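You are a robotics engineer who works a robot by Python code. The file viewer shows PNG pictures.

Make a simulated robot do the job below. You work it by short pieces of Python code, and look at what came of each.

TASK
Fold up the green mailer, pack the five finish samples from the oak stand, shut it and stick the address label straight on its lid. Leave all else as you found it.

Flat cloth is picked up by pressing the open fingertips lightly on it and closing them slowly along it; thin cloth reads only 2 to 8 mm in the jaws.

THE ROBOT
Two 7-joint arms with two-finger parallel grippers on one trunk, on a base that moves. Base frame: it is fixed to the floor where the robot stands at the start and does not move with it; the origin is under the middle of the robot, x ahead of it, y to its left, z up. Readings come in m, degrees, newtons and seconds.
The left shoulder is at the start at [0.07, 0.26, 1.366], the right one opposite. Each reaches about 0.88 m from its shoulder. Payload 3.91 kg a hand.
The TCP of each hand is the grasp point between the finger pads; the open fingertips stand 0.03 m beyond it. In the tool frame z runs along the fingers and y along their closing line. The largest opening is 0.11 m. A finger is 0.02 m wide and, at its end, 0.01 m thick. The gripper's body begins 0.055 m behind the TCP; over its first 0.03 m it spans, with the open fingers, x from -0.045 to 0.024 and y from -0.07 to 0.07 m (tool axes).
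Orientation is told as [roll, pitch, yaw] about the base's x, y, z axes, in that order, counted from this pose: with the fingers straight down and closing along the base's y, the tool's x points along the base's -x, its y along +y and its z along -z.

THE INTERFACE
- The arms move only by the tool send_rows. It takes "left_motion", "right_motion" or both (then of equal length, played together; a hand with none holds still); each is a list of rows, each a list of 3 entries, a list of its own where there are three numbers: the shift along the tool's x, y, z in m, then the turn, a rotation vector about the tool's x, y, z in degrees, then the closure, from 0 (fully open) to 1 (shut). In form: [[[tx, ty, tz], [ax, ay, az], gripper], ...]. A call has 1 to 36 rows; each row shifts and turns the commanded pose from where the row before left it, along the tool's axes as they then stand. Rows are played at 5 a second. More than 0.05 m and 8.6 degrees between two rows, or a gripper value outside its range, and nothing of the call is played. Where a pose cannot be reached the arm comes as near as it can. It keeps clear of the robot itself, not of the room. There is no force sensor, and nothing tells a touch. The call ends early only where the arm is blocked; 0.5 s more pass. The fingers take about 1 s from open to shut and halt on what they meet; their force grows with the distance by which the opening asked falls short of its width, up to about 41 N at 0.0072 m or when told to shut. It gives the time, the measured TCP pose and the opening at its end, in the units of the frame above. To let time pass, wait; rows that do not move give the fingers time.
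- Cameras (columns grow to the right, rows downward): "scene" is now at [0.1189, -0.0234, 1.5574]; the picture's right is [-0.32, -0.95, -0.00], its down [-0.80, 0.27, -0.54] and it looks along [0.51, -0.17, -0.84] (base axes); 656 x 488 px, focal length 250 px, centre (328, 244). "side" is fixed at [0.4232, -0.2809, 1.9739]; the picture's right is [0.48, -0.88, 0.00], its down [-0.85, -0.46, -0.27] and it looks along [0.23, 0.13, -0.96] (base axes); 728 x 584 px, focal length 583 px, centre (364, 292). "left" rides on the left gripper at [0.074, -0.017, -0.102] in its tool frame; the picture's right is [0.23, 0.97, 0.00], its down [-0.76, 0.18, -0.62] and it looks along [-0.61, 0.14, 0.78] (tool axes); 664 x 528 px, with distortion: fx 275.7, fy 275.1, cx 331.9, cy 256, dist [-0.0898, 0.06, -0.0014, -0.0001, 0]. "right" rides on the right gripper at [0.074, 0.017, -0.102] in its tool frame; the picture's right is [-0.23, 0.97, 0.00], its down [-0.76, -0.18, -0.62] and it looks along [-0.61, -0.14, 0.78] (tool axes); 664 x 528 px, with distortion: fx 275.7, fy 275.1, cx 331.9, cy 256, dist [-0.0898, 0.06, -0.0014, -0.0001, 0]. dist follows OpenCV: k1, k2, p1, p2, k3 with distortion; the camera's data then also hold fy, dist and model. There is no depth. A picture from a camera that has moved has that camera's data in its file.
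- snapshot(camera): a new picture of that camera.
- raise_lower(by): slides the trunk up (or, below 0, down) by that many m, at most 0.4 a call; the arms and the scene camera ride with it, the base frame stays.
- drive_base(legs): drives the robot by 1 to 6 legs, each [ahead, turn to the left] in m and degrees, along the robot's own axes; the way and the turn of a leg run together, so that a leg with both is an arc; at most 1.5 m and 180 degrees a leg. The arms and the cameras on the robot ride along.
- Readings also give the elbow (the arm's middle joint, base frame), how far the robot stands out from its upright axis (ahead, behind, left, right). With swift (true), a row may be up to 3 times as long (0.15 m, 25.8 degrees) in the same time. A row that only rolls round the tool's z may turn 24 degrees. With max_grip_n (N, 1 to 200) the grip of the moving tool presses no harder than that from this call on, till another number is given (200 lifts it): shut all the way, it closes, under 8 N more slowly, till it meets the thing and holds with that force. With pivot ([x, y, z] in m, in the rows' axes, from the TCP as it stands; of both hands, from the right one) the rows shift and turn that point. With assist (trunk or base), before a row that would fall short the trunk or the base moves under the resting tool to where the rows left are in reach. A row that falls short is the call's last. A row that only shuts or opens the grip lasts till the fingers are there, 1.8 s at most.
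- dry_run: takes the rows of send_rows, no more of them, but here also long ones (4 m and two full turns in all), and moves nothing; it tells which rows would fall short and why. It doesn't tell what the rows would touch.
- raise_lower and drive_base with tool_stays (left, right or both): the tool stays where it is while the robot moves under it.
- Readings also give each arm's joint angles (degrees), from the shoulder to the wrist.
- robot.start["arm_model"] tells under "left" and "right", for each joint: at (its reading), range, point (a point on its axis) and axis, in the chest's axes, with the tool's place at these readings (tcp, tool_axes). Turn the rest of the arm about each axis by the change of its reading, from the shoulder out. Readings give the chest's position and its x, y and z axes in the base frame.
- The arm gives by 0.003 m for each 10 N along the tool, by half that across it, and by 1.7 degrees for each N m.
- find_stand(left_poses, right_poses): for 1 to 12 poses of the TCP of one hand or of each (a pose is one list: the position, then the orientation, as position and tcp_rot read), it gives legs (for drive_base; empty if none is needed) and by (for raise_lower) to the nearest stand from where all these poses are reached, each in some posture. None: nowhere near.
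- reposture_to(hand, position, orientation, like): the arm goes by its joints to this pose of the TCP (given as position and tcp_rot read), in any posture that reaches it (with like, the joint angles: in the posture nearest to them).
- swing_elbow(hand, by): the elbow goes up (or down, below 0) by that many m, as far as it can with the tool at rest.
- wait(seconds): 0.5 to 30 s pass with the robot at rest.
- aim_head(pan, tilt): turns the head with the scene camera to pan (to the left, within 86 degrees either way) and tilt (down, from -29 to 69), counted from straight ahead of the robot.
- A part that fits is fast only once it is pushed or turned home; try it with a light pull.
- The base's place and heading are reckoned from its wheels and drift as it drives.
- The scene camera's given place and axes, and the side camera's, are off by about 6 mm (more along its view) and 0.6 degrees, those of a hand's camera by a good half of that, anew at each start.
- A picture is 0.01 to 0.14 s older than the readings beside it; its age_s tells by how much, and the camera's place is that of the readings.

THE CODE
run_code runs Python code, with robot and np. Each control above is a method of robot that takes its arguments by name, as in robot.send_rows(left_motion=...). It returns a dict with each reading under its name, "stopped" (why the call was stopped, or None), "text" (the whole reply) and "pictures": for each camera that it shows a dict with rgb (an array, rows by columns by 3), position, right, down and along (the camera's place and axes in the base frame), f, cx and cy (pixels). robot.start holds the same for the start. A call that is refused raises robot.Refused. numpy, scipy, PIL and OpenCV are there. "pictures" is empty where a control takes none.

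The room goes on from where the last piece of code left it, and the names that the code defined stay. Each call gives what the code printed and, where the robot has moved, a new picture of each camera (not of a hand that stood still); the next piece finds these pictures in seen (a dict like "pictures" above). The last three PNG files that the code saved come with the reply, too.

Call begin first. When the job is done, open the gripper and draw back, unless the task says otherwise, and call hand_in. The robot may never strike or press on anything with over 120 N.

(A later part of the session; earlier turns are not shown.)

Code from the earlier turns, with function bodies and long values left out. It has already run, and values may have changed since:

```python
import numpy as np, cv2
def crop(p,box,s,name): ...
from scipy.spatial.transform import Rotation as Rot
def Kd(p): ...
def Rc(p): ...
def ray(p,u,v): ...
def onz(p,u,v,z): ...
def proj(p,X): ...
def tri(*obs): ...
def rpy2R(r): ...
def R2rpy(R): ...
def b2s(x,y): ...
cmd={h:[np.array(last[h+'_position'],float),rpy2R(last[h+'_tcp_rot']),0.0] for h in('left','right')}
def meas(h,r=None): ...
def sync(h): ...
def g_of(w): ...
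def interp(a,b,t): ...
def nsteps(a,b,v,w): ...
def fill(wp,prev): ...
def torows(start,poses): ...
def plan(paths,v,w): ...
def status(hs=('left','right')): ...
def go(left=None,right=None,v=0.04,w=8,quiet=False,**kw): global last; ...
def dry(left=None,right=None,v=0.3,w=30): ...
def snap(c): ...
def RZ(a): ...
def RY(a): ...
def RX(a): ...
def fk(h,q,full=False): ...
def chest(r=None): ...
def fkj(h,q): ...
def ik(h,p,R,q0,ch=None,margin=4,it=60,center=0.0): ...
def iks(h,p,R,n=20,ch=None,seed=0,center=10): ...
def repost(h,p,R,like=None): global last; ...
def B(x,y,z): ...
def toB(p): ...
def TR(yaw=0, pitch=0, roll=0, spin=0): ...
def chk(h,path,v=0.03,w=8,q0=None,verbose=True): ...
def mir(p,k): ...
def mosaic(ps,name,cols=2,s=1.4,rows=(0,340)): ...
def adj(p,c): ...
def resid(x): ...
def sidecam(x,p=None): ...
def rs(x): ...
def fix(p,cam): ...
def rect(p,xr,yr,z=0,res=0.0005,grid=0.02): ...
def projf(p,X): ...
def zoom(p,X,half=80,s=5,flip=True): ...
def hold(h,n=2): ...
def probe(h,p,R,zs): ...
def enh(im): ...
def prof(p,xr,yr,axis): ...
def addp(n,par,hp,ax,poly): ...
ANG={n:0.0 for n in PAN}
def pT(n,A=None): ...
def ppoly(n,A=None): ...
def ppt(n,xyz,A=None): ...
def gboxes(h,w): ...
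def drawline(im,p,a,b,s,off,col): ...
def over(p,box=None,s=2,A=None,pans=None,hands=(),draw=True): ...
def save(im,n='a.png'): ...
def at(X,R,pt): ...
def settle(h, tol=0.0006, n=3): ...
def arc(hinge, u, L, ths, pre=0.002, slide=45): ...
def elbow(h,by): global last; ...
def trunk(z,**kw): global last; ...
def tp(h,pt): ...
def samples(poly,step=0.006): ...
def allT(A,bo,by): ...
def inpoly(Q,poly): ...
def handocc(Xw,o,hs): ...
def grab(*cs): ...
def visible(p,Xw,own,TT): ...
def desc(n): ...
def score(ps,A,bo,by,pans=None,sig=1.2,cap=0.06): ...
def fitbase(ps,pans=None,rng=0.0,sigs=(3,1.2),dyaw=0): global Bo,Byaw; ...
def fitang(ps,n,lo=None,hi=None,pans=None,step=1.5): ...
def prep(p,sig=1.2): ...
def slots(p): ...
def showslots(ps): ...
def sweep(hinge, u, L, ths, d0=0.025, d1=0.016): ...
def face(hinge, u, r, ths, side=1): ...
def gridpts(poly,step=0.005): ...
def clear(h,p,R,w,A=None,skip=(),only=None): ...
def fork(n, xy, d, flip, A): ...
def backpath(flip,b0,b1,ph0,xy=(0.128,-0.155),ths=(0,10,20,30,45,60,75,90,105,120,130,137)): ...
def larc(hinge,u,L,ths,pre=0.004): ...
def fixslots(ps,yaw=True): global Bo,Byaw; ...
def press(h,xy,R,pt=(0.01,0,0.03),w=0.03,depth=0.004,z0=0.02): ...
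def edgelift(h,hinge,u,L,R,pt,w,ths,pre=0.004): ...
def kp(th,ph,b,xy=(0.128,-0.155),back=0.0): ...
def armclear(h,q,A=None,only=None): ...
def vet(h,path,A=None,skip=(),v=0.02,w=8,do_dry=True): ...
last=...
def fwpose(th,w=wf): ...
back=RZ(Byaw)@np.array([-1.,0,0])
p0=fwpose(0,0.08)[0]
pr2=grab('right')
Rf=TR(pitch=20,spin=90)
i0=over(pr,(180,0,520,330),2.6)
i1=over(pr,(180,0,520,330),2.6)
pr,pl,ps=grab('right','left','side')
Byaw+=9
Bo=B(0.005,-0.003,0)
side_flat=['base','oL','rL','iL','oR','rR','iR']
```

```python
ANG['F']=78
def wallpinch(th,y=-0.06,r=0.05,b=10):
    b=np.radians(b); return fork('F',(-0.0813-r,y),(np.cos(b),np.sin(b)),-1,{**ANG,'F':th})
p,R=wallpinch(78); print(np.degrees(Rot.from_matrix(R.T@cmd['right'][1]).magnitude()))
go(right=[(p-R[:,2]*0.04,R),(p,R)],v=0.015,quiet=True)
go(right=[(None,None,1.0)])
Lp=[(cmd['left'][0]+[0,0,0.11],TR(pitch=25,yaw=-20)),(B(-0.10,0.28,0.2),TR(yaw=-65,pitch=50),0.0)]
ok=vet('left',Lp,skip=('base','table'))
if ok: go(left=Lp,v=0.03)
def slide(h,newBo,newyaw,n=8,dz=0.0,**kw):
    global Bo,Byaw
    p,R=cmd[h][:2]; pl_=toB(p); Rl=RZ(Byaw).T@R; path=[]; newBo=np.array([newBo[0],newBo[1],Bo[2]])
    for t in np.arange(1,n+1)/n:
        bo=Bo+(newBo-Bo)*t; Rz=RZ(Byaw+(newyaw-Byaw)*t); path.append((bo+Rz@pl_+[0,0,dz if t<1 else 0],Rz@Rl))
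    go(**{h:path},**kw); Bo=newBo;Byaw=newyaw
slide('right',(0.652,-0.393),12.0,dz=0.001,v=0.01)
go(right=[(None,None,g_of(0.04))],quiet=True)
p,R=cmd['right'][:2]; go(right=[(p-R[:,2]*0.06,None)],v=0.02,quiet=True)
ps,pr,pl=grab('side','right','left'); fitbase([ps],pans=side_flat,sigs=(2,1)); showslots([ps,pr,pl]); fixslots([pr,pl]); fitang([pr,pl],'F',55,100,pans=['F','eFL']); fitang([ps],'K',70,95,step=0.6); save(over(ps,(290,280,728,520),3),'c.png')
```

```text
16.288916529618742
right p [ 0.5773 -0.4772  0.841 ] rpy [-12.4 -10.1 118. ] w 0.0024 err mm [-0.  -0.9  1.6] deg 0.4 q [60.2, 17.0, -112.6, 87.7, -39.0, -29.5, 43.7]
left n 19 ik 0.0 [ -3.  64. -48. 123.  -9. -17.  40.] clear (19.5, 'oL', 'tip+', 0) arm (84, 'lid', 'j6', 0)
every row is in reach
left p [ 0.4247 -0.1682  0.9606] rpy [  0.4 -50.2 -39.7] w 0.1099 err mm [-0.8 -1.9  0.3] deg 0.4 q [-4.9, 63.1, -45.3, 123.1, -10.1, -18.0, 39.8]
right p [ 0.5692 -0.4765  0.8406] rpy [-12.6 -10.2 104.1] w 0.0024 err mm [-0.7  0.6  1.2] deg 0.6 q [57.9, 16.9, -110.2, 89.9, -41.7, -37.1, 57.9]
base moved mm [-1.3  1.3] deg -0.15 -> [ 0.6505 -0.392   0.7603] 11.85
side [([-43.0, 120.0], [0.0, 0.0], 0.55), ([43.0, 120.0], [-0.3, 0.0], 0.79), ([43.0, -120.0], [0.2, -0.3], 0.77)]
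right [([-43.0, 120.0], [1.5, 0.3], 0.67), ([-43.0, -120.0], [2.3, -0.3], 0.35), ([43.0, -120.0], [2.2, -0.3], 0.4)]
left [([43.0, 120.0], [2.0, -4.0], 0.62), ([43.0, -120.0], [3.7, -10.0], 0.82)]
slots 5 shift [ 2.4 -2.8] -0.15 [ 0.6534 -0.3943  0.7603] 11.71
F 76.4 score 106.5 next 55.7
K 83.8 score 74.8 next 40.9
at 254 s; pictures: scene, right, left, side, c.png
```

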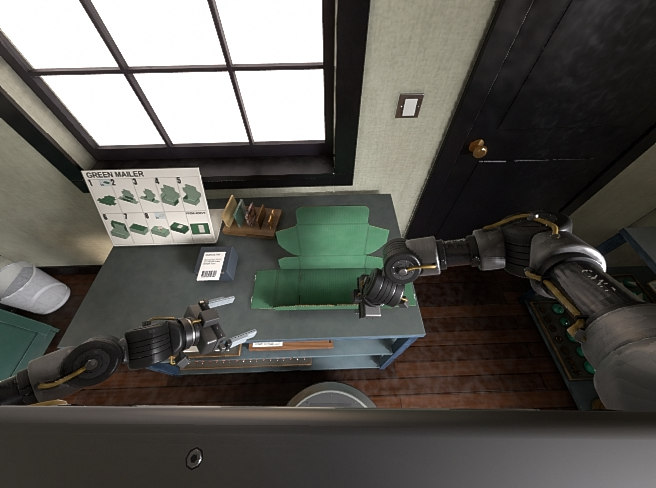

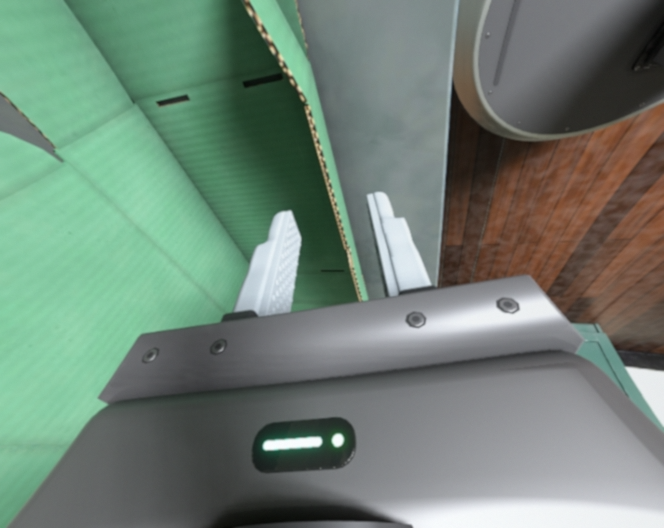

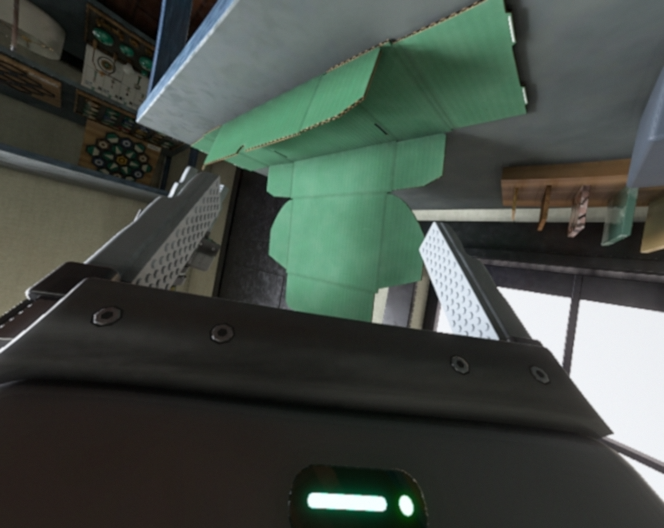

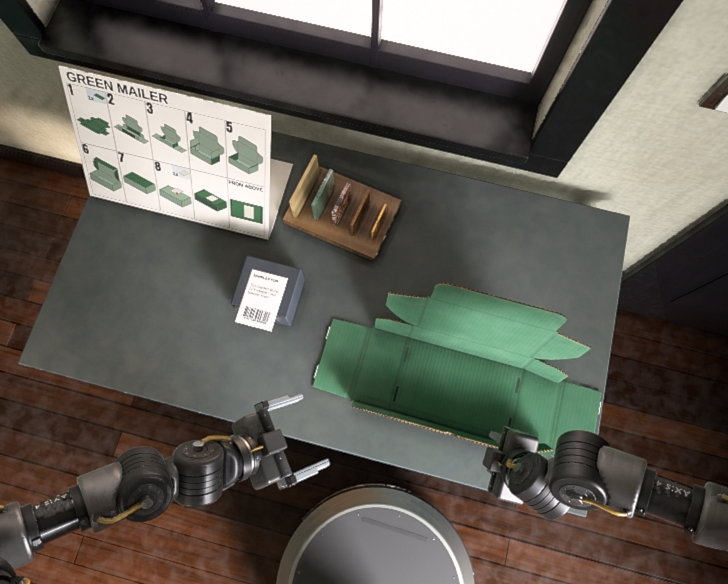

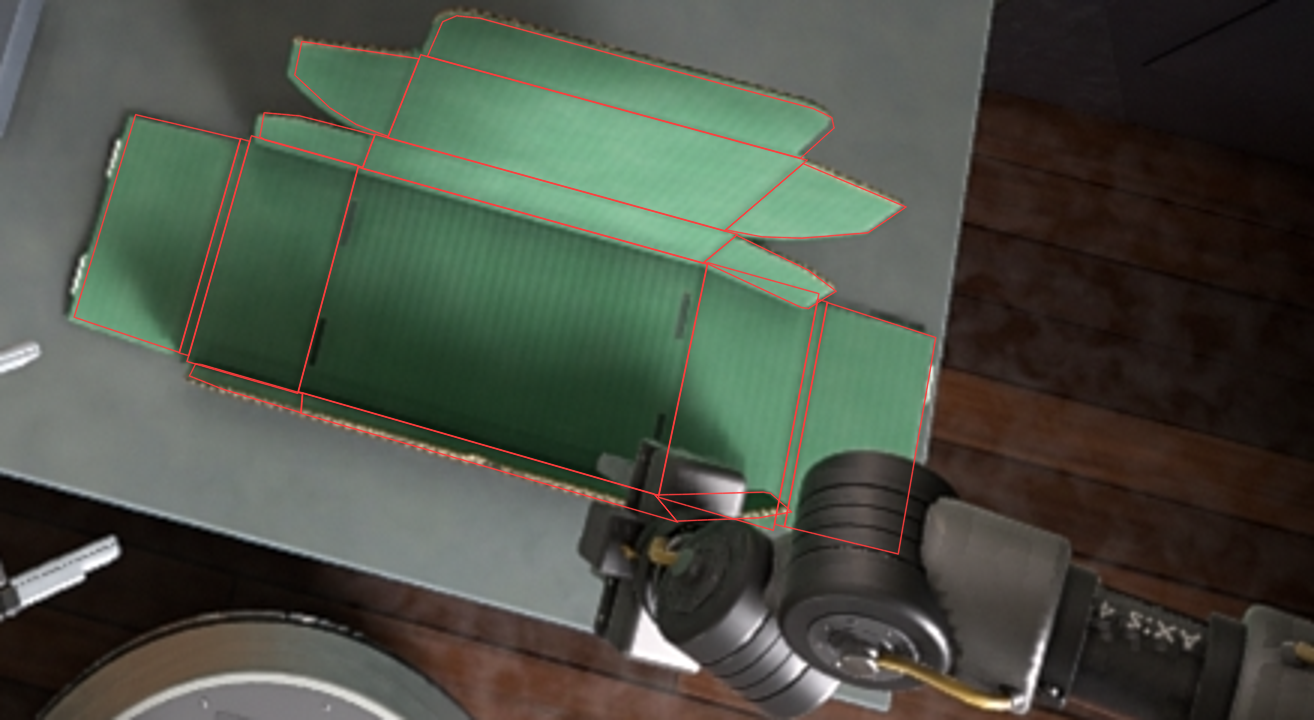

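```python
Bo=np.array([0.6505,-0.392,0.7603]);Byaw=11.85; Bo=B(0.002,-0.0002,0); ANG.update(F=76,K=84)
def fp(th,b=46,xy=(-0.135,-0.108),flip=-1):
    b=np.radians(b);A={**ANG,'F':th,'eFR':0}; return (*fork('F',xy,(np.cos(b),np.sin(b)),flip,A),A)
for cz in(1.3,1.36):
  ch=(np.r_[last['chest position'][:2],cz],chest()[1]); q=np.array(last['right_joint angles'])
  for th in(76,90,105,120,130,139):
    p,R,A=fp(th); q,e=ik('right',p,R,q,ch=ch,center=3)
    cp=last['chest position']; last['chest position']=list(ch[0]); ac=armclear('right',q,A)[:2]; last['chest position']=cp
    print(cz,th,clear('right',p,R,0.003,A,skip=('F','eFR'))[:3],np.round(q),round(e,4),ac)
```

```text
1.3 76 [(23.5, 'eFR', 'body'), (43.8, 'table', 'tip+'), (45.3, 'base', 'tip+')] [ 50.  47. -93. 104. -22.  -5.  28.] 0.0 [(96, 'eFR', 'j6'), (127, 'F', 'j6')]
1.3 90 [(23.5, 'eFR', 'body'), (45.3, 'base', 'tip+'), (45.3, 'base', 'tip-')] [ 52.  42. -86.  95. -38.   6.  38.] 0.0 [(96, 'eFR', 'j6'), (127, 'F', 'j6')]
1.3 105 [(23.5, 'eFR', 'body'), (41.0, 'base', 'tip-'), (42.5, 'oR', 'tip-')] [ 56.  35. -86.  81. -49.  20.  44.] 0.0 [(88, 'dR', 'j6'), (96, 'eFR', 'j6')]
1.3 120 [(23.5, 'eFR', 'body'), (33.9, 'base', 'tip-'), (35.6, 'oR', 'tip-')] [ 62.  26. -96.  60. -56.  40.  46.] 0.0 [(48, 'dR', 'j6'), (76, 'dR', 'j5')]
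1.3 130 [(12.8, 'eKR', 'body'), (23.5, 'eFR', 'body'), (27.7, 'base', 'tip-')] [  65.   16. -112.   43.  -54.   61.   49.] 0.0 [(29, 'dR', 'j6'), (38, 'dR', 'j5')]
1.3 139 [(1.5, 'eKR', 'body'), (3.8, 'eKR', 'wrist'), (12.4, 'oR', 'body')] [  65.   10. -130.   32.  -30.   81.   72.] 0.0 [(21, 'dR', 'j6'), (32, 'dR', 'j5')]
1.36 76 [(23.5, 'eFR', 'body'), (43.8, 'table', 'tip+'), (45.3, 'base', 'tip+')] [ 45.  42. -94.  94. -17.  -0.  23.] 0.0 [(96, 'eFR', 'j6'), (127, 'F', 'j6')]
1.36 90 [(23.5, 'eFR', 'body'), (45.3, 'base', 'tip+'), (45.3, 'base', 'tip-')] [ 47.  38. -87.  84. -35.   9.  31.] 0.0 [(96, 'eFR', 'j6'), (127, 'F', 'j6')]
1.36 105 [(23.5, 'eFR', 'body'), (41.0, 'base', 'tip-'), (42.5, 'oR', 'tip-')] [ 52.  30. -87.  68. -48.  23.  36.] 0.0 [(88, 'dR', 'j6'), (96, 'eFR', 'j6')]
1.36 120 [(23.5, 'eFR', 'body'), (33.9, 'base', 'tip-'), (35.6, 'oR', 'tip-')] [  58.   17. -102.   41.  -54.   48.   38.] 0.0 [(48, 'dR', 'j6'), (66, 'dR', 'j5')]
1.36 130 [(12.8, 'eKR', 'body'), (23.5, 'eFR', 'body'), (27.7, 'base', 'tip-')] [  59.    9. -128.   28.  -27.   74.   65.] 0.0 [(29, 'dR', 'j6'), (50, 'dR', 'j5')]
1.36 139 [(1.5, 'eKR', 'body'), (3.8, 'eKR', 'wrist'), (12.4, 'oR', 'body')] [  52.    3. -134.    8.   -1.   92.   94.] 0.0252 [(24, 'dR', 'j6'), (45, 'eKR', 'j6')]
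at 254 s; pictures: none, as the robot has not moved
```

```python
go(left=[(B(-0.10,0.28,0.30),TR(yaw=-65,pitch=55))],right=[(B(-0.13,-0.17,0.26),TR(roll=30,pitch=12,spin=90))],quiet=True)
trunk(1.28)
f50=lambda th: fp(th,50)
print(clear('right',*f50(138)[:2],0.003,f50(138)[2],skip=('F','eFR'))[:3])
p,R,A=f50(76); pin=[(p-R[:,2]*0.09,R,g_of(0.05)),(p,R)]
ok=vet('right',pin); ok2=vet('right',pin+[f50(t)[:2] for t in(90,105,120,130,138)],skip=('F','eFR'))
if ok and ok2:
    go(right=pin,v=0.02); pr=grab('right'); save(over(pr,(100,0,600,330),3))
```

```text
None [0.1353, -0.4846, 1.2797]
[(4.2, 'eKR', 'body'), (8.0, 'eKR', 'wrist'), (10.9, 'oR', 'body')]
right n 8 ik 0.0 [ 48.  48. -89. 105. -23.  -1.  28.] clear (13.7, 'eFR', 'fing-', 6) arm (94, 'eFR', 'j6', 7)
every row is in reach
right n 17 ik 0.0 [  65.   11. -120.   32.  -52.   77.   53.] clear (4.2, 'eKR', 'body', 16) arm (27, 'dR', 'j5', 16)
every row is in reach
right p [ 0.5844 -0.5394  0.8326] rpy [-21.2 -48.  117.8] w 0.0496 err mm [1.9 0.9 0.2] deg 0.1 q [55.0, 47.7, -99.5, 105.3, -16.4, -0.2, 30.5]
at 261 s; pictures: scene, right, left, side, a.png
```

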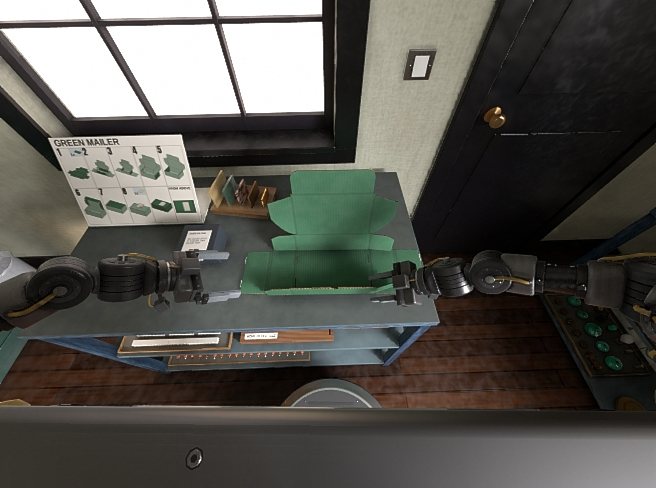

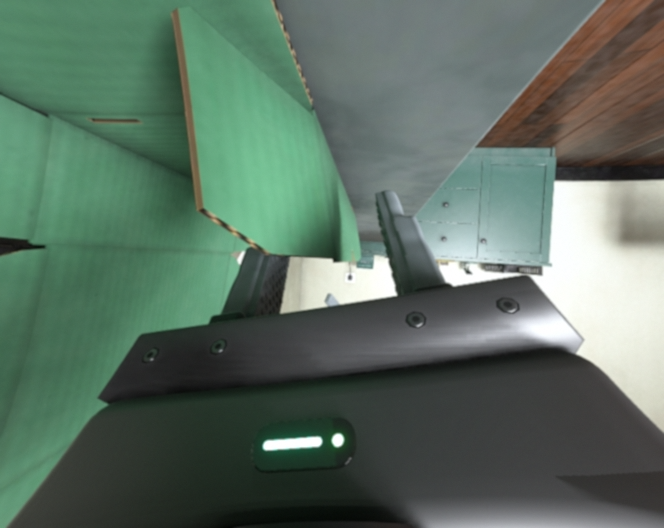

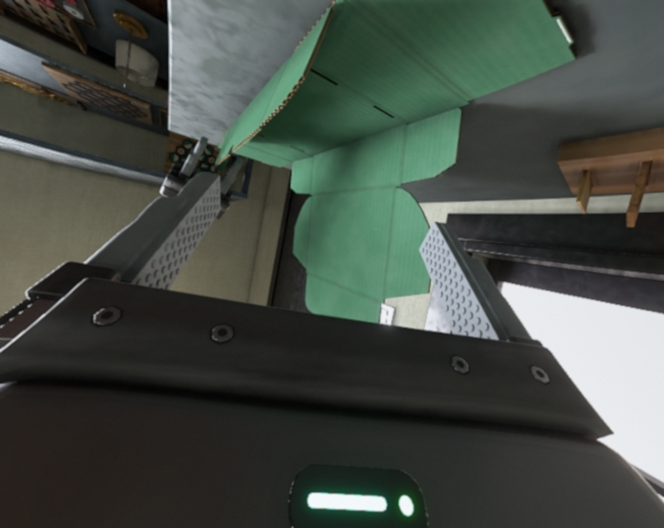

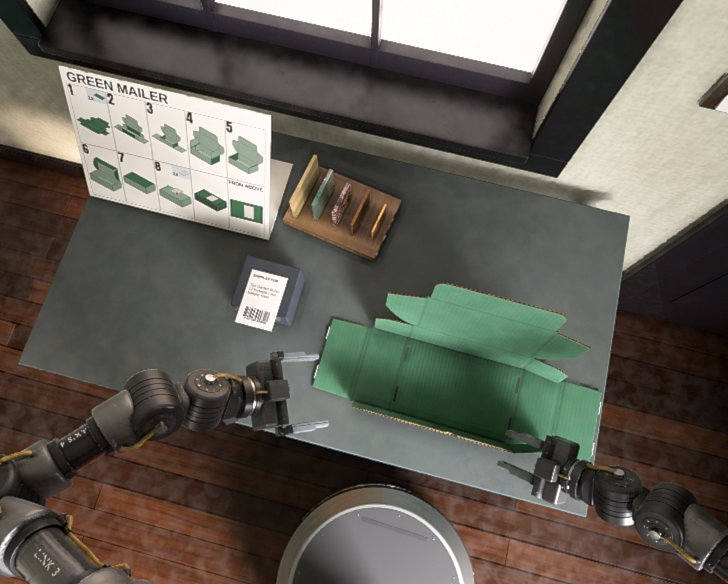

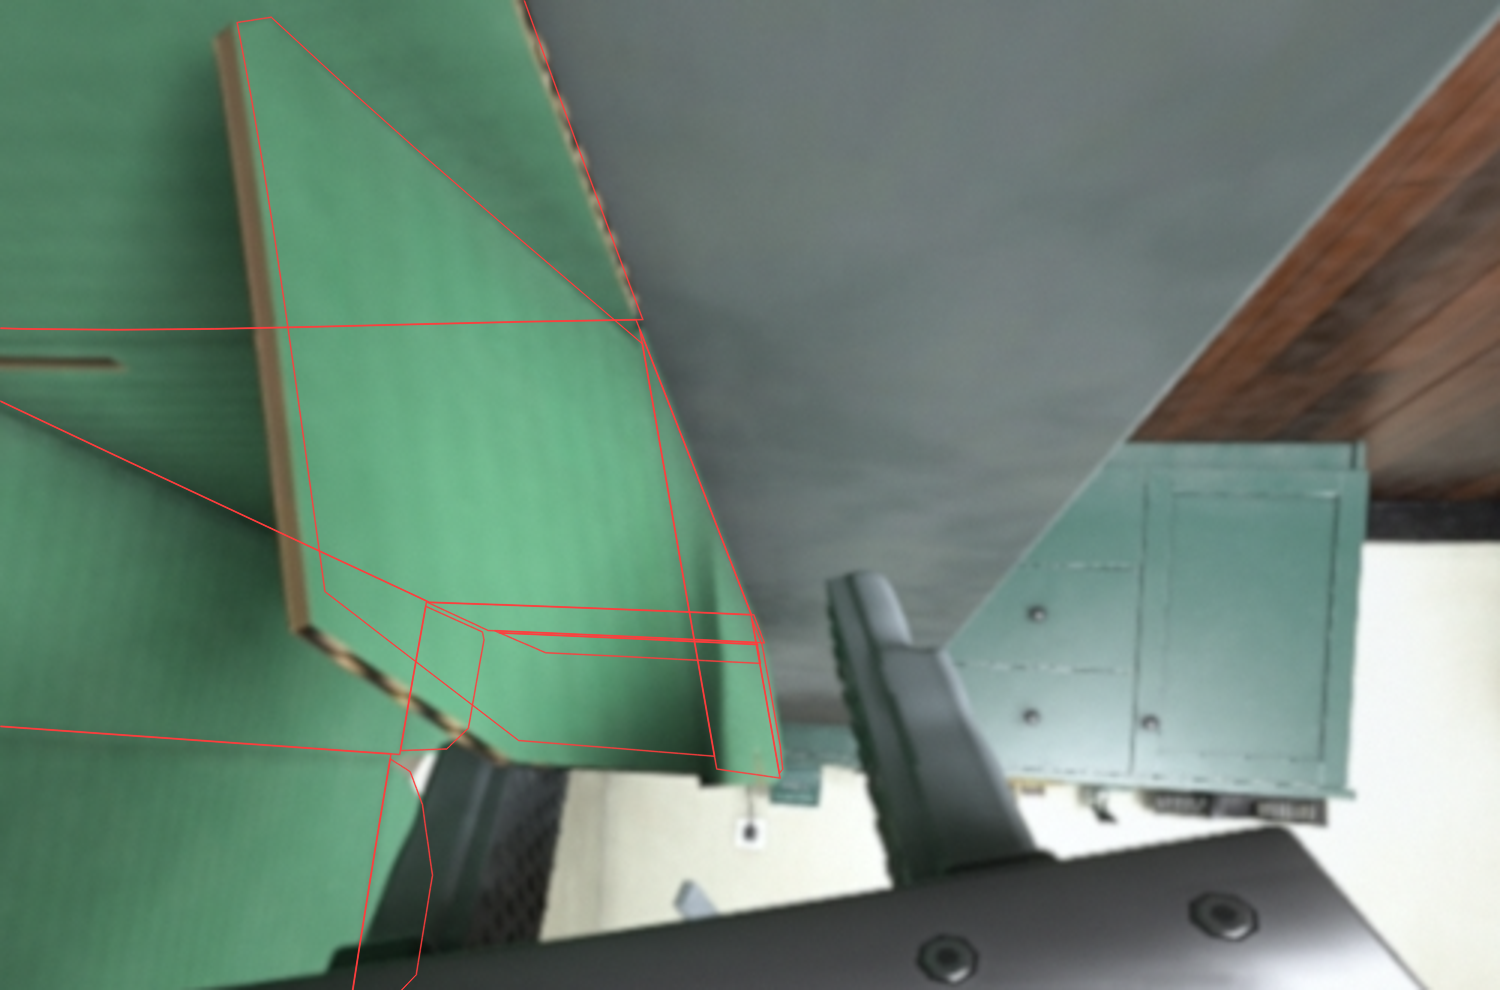

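```python
go(right=[(None,None,g_of(0.012)),(None,None,None),(None,None,1.0)])
dz=np.array([0,0,-0.0012])
go(right=[(f50(a)[0]+dz,f50(a)[1]) for a in(80,88,96,104,112,120,127,133,138)],v=0.01,w=5)
pl=grab('left'); ANG.update(F=138,eFR=0); fitang([pl],'F',115,150); save(over(pl,(100,0,600,330),3),'a.png')
go(right=[(f50(a)[0]+dz,f50(a)[1]) for a in(132,124,116,108,100,95,90)],v=0.01,w=5)
go(right=[(None,None,g_of(0.04))],quiet=True); last=robot.wait(seconds=2)
ps,pr,pl=grab('side','right','left'); ANG.update(F=90,eFR=12)
fitbase([ps],pans=side_flat,sigs=(2,1)); showslots([ps,pr,pl]); fitang([pl],'F',70,105,pans=['F','eFL']);fitang([pr],'F',70,105,pans=['F']); fitang([ps],'K',70,95,step=0.6); fitang([pr],'eFR',-10,40); save(over(ps,(290,280,728,520),3),'c.png'); save(over(pl,(100,0,600,330),3),'b.png')
```

```text
right p [ 0.5835 -0.5384  0.8331] rpy [-21.1 -47.9 117.9] w 0.0024 err mm [1.  1.9 0.7] deg 0.1 q [54.9, 47.7, -99.5, 105.4, -16.3, -0.3, 30.4]
right p [ 0.6558 -0.5247  0.8117] rpy [ 59.4 -31.1  60.4] w 0.0024 err mm [2.9 0.8 2.5] deg 0.6 q [65.7, 12.8, -119.6, 35.9, -46.9, 75.3, 58.0]
F 129.2 score 48.0 next 37.7
right p [ 0.6026 -0.5352  0.836 ] rpy [ -0.1 -49.8 101.7] w 0.0024 err mm [2.8 1.5 2.7] deg 0.3 q [55.9, 44.0, -92.2, 97.2, -31.2, 10.0, 41.2]
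base moved mm [ 1.2 -4.1] deg -0.13 -> [ 0.6545 -0.3955  0.7603] 11.72
side [([-43.0, 120.0], [0.3, 3.8], 0.59), ([43.0, 120.0], [-0.3, 3.8], 0.77), ([-43.0, -120.0], [11.0, 4.0], 0.89), ([43.0, -120.0], [0.2, 3.5], 0.79)]
right [([43.0, -120.0], [1.5, 5.2], 0.69)]
left [([43.0, 120.0], [1.2, 0.5], 0.54), ([43.0, -120.0], [1.2, -7.5], 0.89)]
F 91.0 score 67.4 next 36.6
F 98.5 score 38.0 next 29.0
K 83.5 score 89.8 next 59.9
eFR -0.6 score 6.1 next 2.1
at 272 s; pictures: scene, right, side, a.png, c.png, b.png
```

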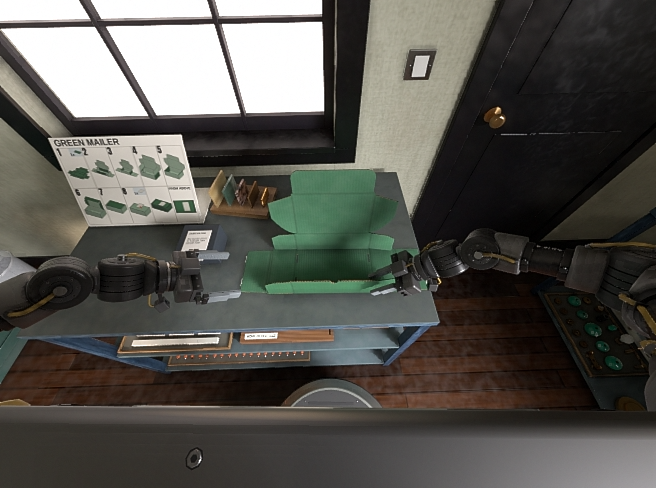

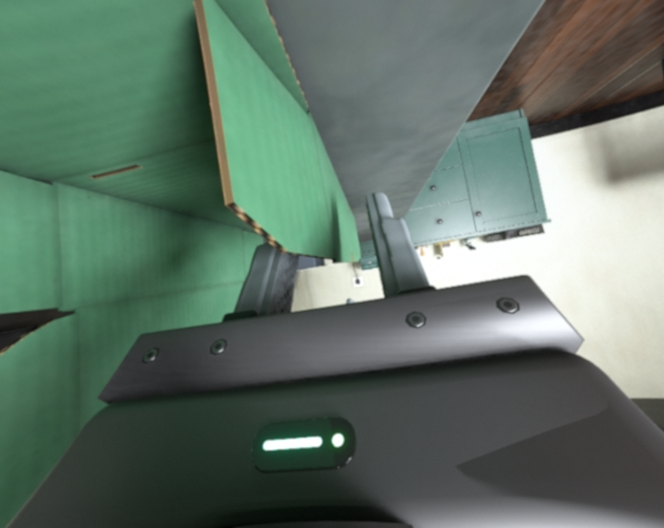

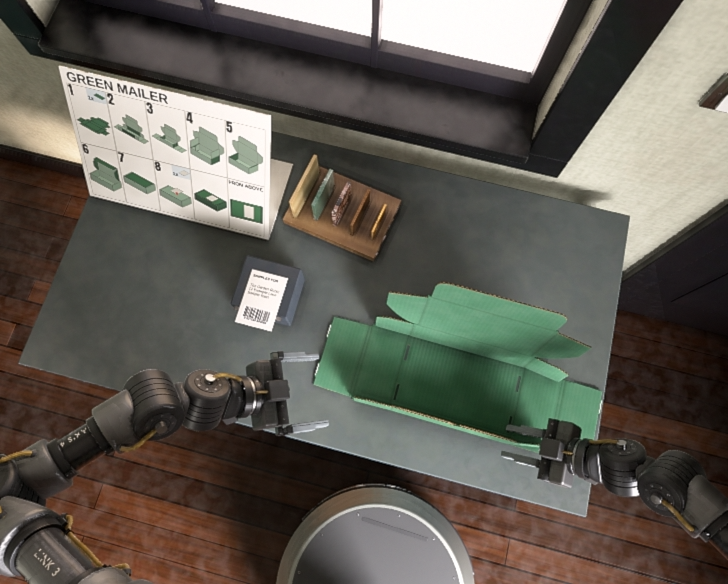

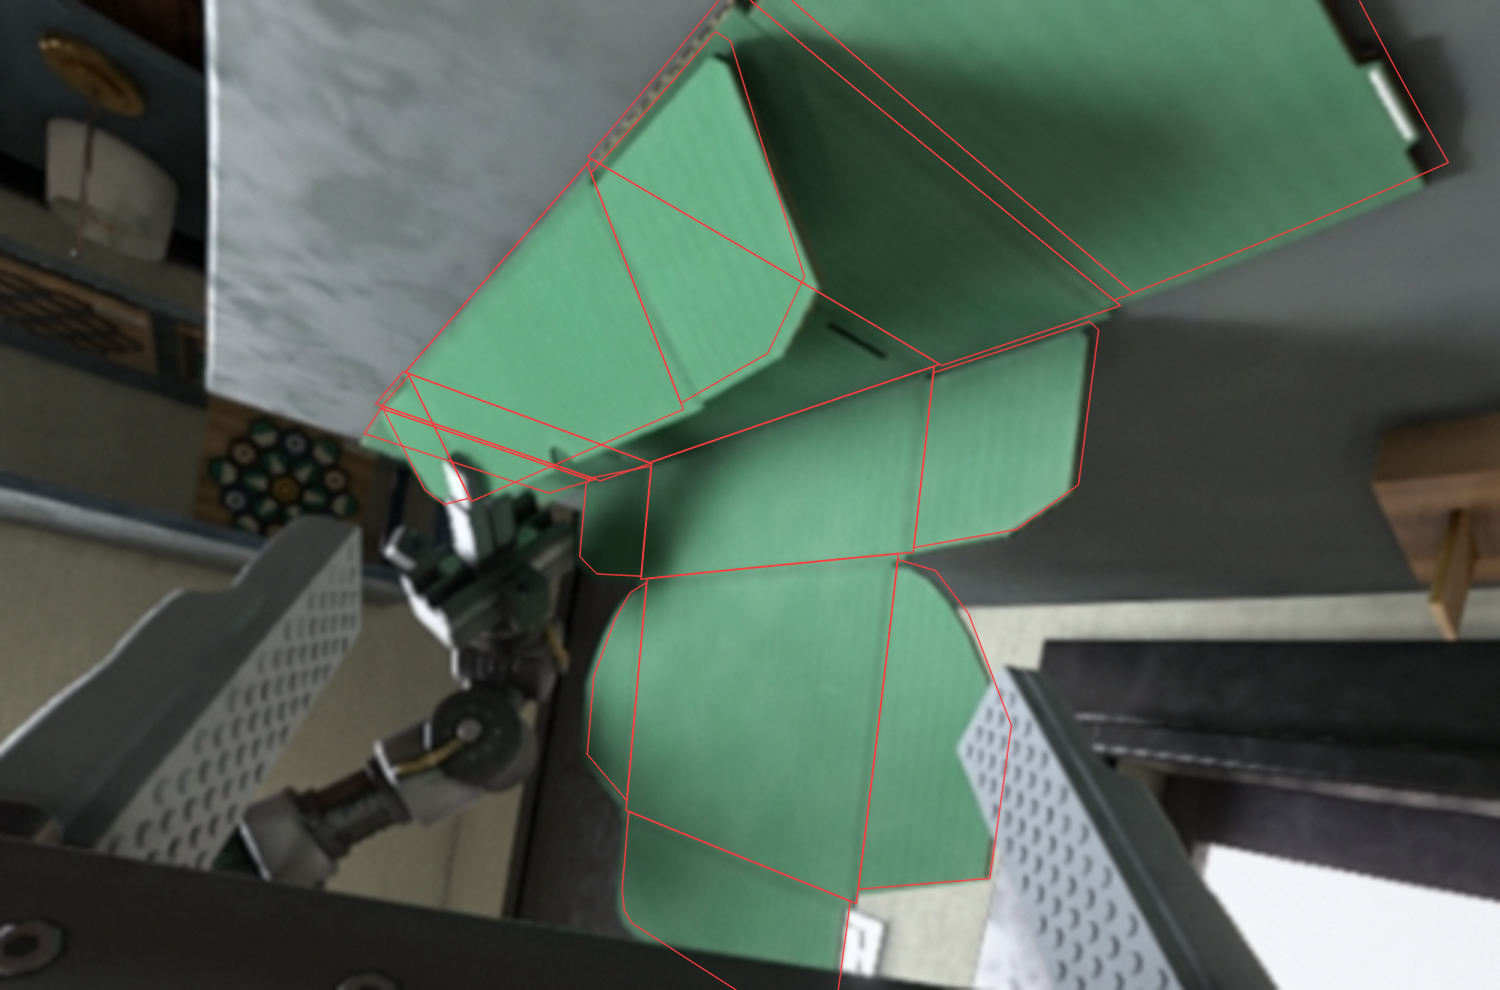

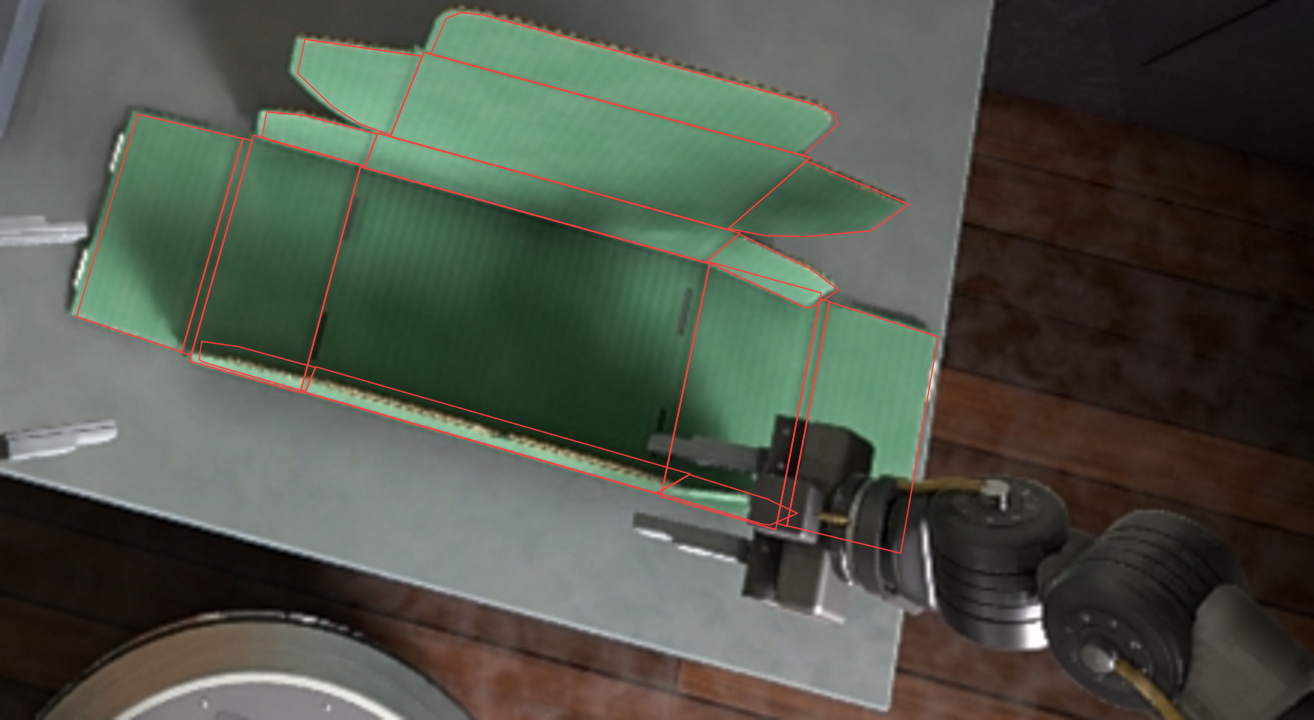

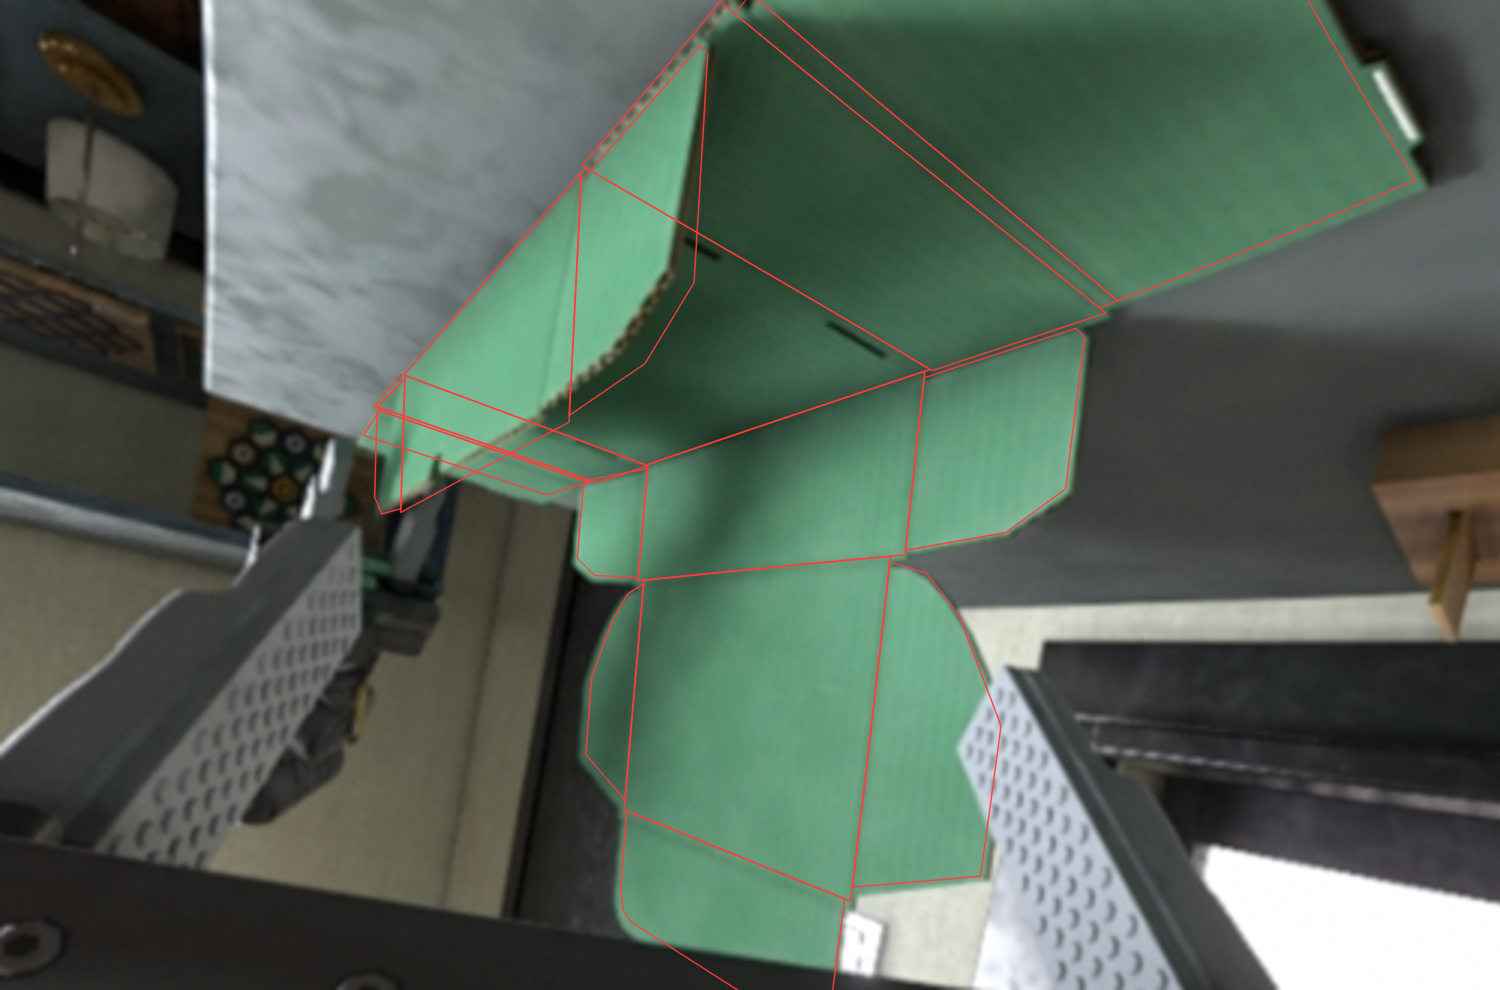

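```python
def fixslots(ps,yaw=True):
    global Bo,Byaw
    S_=[]
    for p in ps:
        for a,b,c in slots(p):
            d=B(*a,0)-p['position']; el=np.degrees(np.arcsin(-d[2]/np.linalg.norm(d)))
            if c<(0.82 if p['cam']=='side' else 0.72) and el>28 and np.abs(b-a).max()<0.0095: S_.append((a,b+(np.array([0.0018,0.0003]) if p['cam']=='side' else 0)))
    if not S_: print('no slots'); return
    a=np.array([x for x,y in S_]);b=np.array([y for x,y in S_]); th=0
    ac=a-a.mean(0);bc=b-b.mean(0)
    if yaw and np.ptp(a[:,1])>0.1: th=np.arctan2((ac[:,0]*bc[:,1]-ac[:,1]*bc[:,0]).sum(),(ac*bc).sum())
    t=b.mean(0)-RZ(np.degrees(th))[:2,:2]@a.mean(0); Bo=B(t[0],t[1],0); Byaw+=np.degrees(th); print('slots',len(S_),'shift',np.round(t*1000,1),round(np.degrees(th),2),Bo,round(Byaw,2))
fixslots([ps]); ANG.update(F=90,eFR=17,K=83.5,eKR=10)
p,R=cmd['right'][:2]
k0=kp(83.5,10,50)
path=[(p-R[:,2]*0.09,None),(k0[0]-k0[1][:,2]*0.09,k0[1]),k0[:2]]
ok=vet('right',path)
for t in(110,125,139):
    p_,R_,A=kp(t,0,50); print(t,clear('right',p_,R_,0.003,A,skip=('eKR',))[:3],clear('left',*meas('left'),0.11,A)[:1])
ok2=vet('right',path+[kp(t,0,50)[:2] for t in(90,105,120,130,139)],skip=('eKR','K'))
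if ok and ok2:
    go(right=path,v=0.025); pr=grab('right'); showslots([pr]); save(over(pr,(100,0,600,330),3))
```

```text
slots 3 shift [1.9 4. ] 0.04 [ 0.6556 -0.3913  0.7603] 11.77
right n 19 ik 0.0 [ 63.  29. -88.  52. -45.  33.  37.] clear (6.6, 'eFR', 'fing-', 0) arm (76, 'dR', 'j6', 18)
every row is in reach
110 [(10.7, 'dR', 'block'), (24.2, 'K', 'tip+'), (24.2, 'K', 'tip-')] [(105.7, 'dL', 'tip+')]
125 [(10.7, 'dR', 'block'), (19.4, 'eFR', 'body'), (24.2, 'K', 'tip+')] [(88.8, 'dL', 'tip+')]
139 [(4.4, 'iR', 'body'), (6.6, 'table', 'body'), (10.4, 'eFR', 'body')] [(83.5, 'dL', 'tip-')]
right n 29 ik 0.0 [ 40.  42. -79.  80.  -6.  14.  -8.] clear (2.7, 'oR', 'tip+', 28) arm (60, 'table', 'j6', 28)
every row is in reach
right p [ 0.7698 -0.5483  0.8285] rpy [  9.6 -48.2  84.4] w 0.0397 err mm [0.4 0.2 0.3] deg 0.3 q [64.2, 29.0, -92.7, 54.2, -40.0, 33.9, 41.1]
right [([-43.0, 120.0], [-10.7, 4.5], 0.95), ([43.0, 120.0], [-10.8, 5.8], 0.95), ([-43.0, -120.0], [-4.0, 2.7], 0.36), ([43.0, -120.0], [-4.0, 2.0], 0.78)]
at 276 s; pictures: scene, right, side, a.png
```

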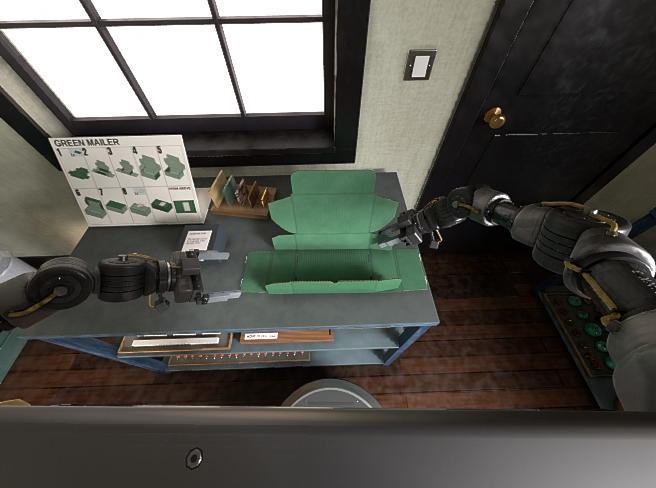

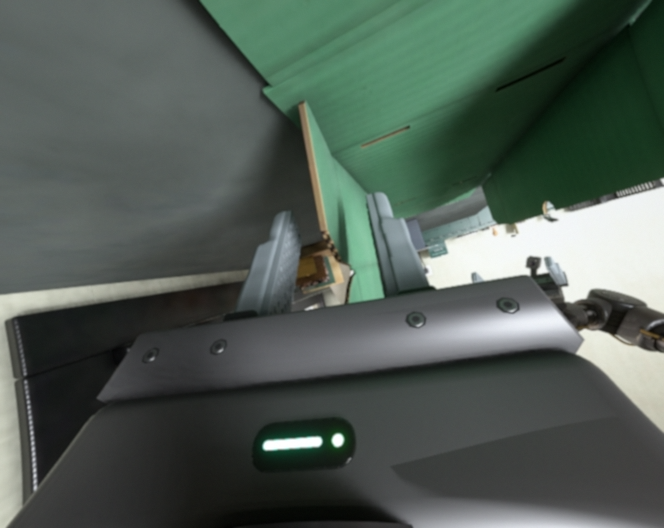

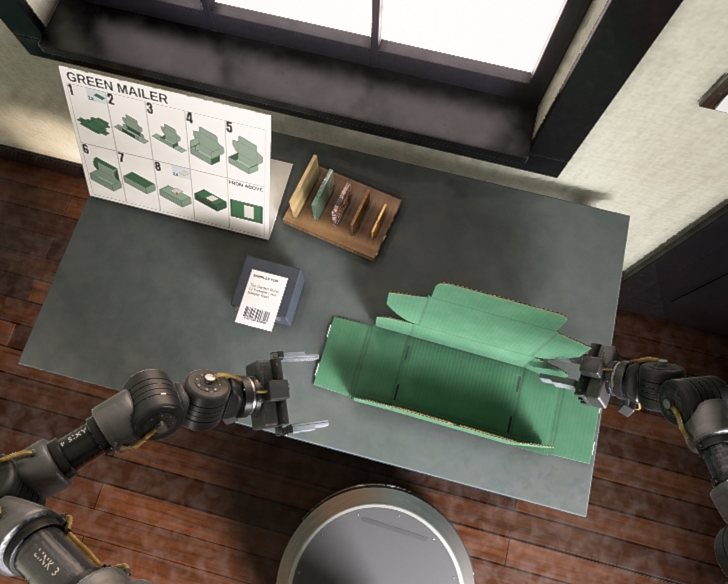

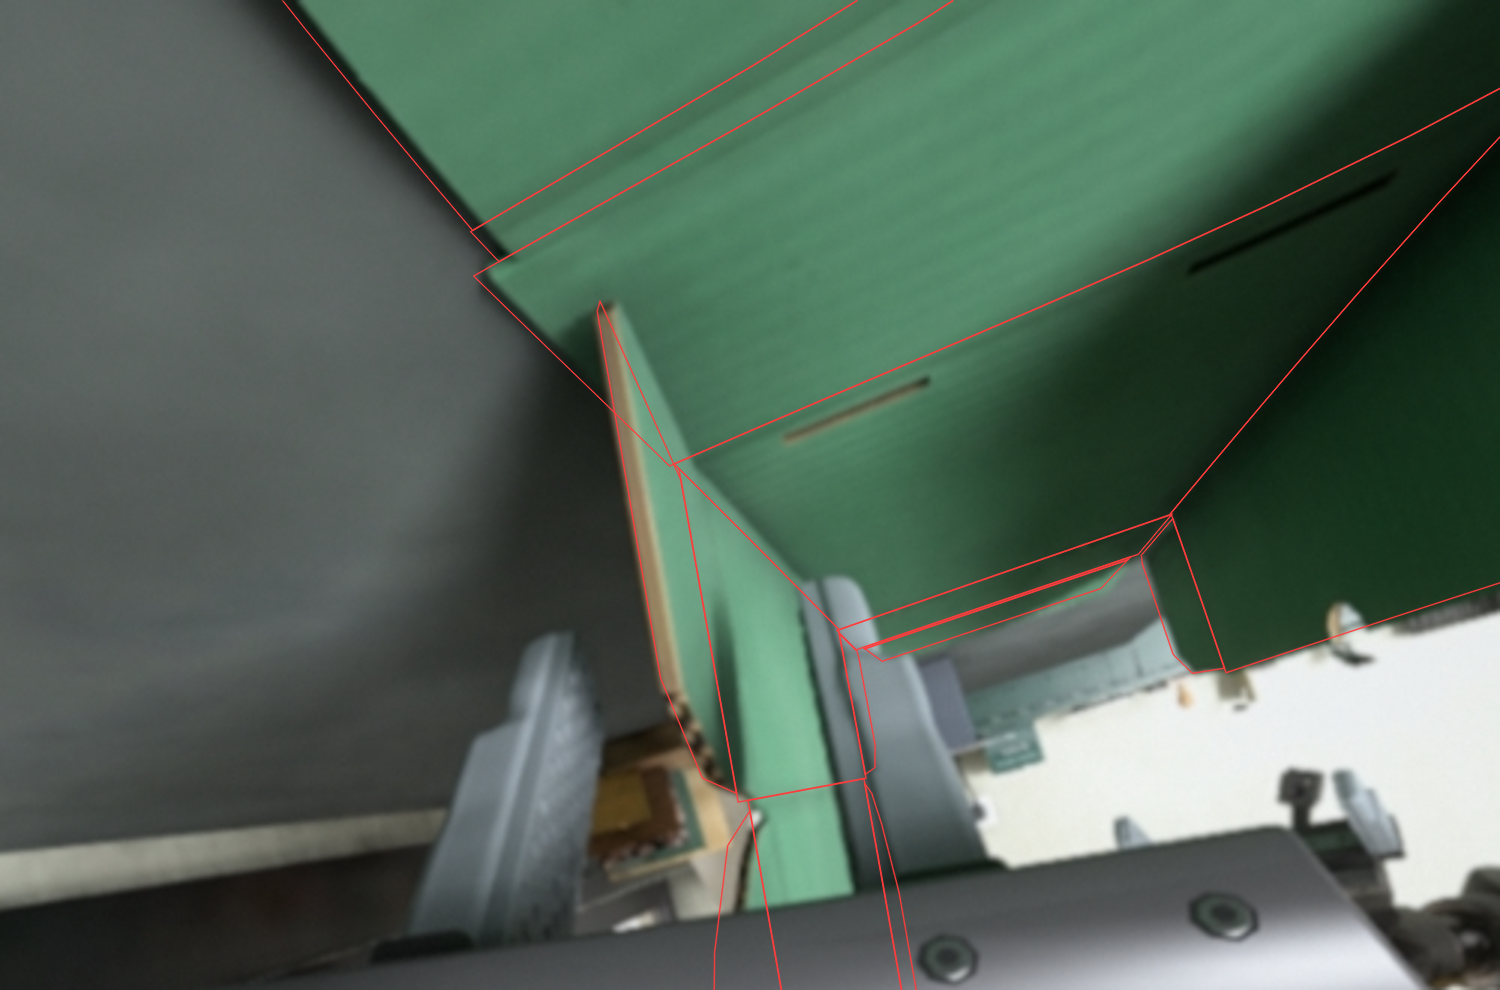

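```python
Bo=B(-0.0015,0,0)
go(right=[(*kp(83.5,10,50)[:2],g_of(0.012)),(None,None,None),(None,None,1.0)])
dz=np.array([0,0,-0.0008])
go(right=[(kp(a,b,50)[0]+dz,kp(a,b,50)[1]) for a,b in((87,5),(90,0),(97,0),(105,0),(113,0),(121,0),(128,0),(134,0),(139,0))],v=0.01,w=5)
pl=grab('left'); save(over(pl,(100,0,600,330),3,A={**ANG,'K':139,'lid':7,'eKR':0}),'a.png')
go(right=[(kp(a,0,50)[0]+dz,kp(a,0,50)[1]) for a in(133,126,118,110,102,95,90,87)],v=0.01,w=5)
go(right=[(None,None,g_of(0.04))],quiet=True); last=robot.wait(seconds=3)
ps,pr,pl=grab('side','right','left'); ANG.update(K=89,eKR=8)
showslots([ps,pr,pl]); fixslots([ps]); fitang([ps],'K',75,96,step=0.6); save(over(ps,(290,280,728,520),3),'c.png')
```

```text
right p [ 0.7686 -0.5484  0.8297] rpy [  9.7 -48.2  84.4] w 0.0022 err mm [0.7 0.4 1.5] deg 0.3 q [64.0, 29.2, -92.5, 54.5, -40.0, 33.7, 41.1]
right p [ 0.7245 -0.5596  0.8073] rpy [-59.8 -30.5 143.6] w 0.0019 err mm [ 3.3 -0.2  3.3] deg 1.0 q [47.2, 42.3, -92.6, 79.3, 2.5, 13.9, -1.0]
right p [ 0.7734 -0.548   0.828 ] rpy [  4.9 -49.7  98. ] w 0.002 err mm [0.  0.5 1.4] deg 0.3 q [67.6, 23.2, -102.6, 43.1, -39.3, 47.3, 32.2]
side [([-43.0, 120.0], [-10.7, -9.5], 0.63), ([43.0, 120.0], [-10.8, -2.0], 0.82), ([-43.0, -120.0], [1.0, -8.8], 0.58), ([43.0, -120.0], [0.2, -2.0], 0.79)]
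right [([-43.0, 120.0], [-10.7, -4.0], 0.9), ([-43.0, -120.0], [-3.0, -5.0], 0.49), ([43.0, -120.0], [-2.3, 1.5], 0.8)]
left [([43.0, 120.0], [-10.8, -5.5], 0.6), ([43.0, -120.0], [-10.8, -10.0], 0.9)]
slots 2 shift [ 2.4 -5.1] 0.0 [ 0.6575 -0.3961  0.7603] 11.77
K 83.4 score 22.3 next -0.1
at 288 s; pictures: scene, right, side, a.png, c.png
```

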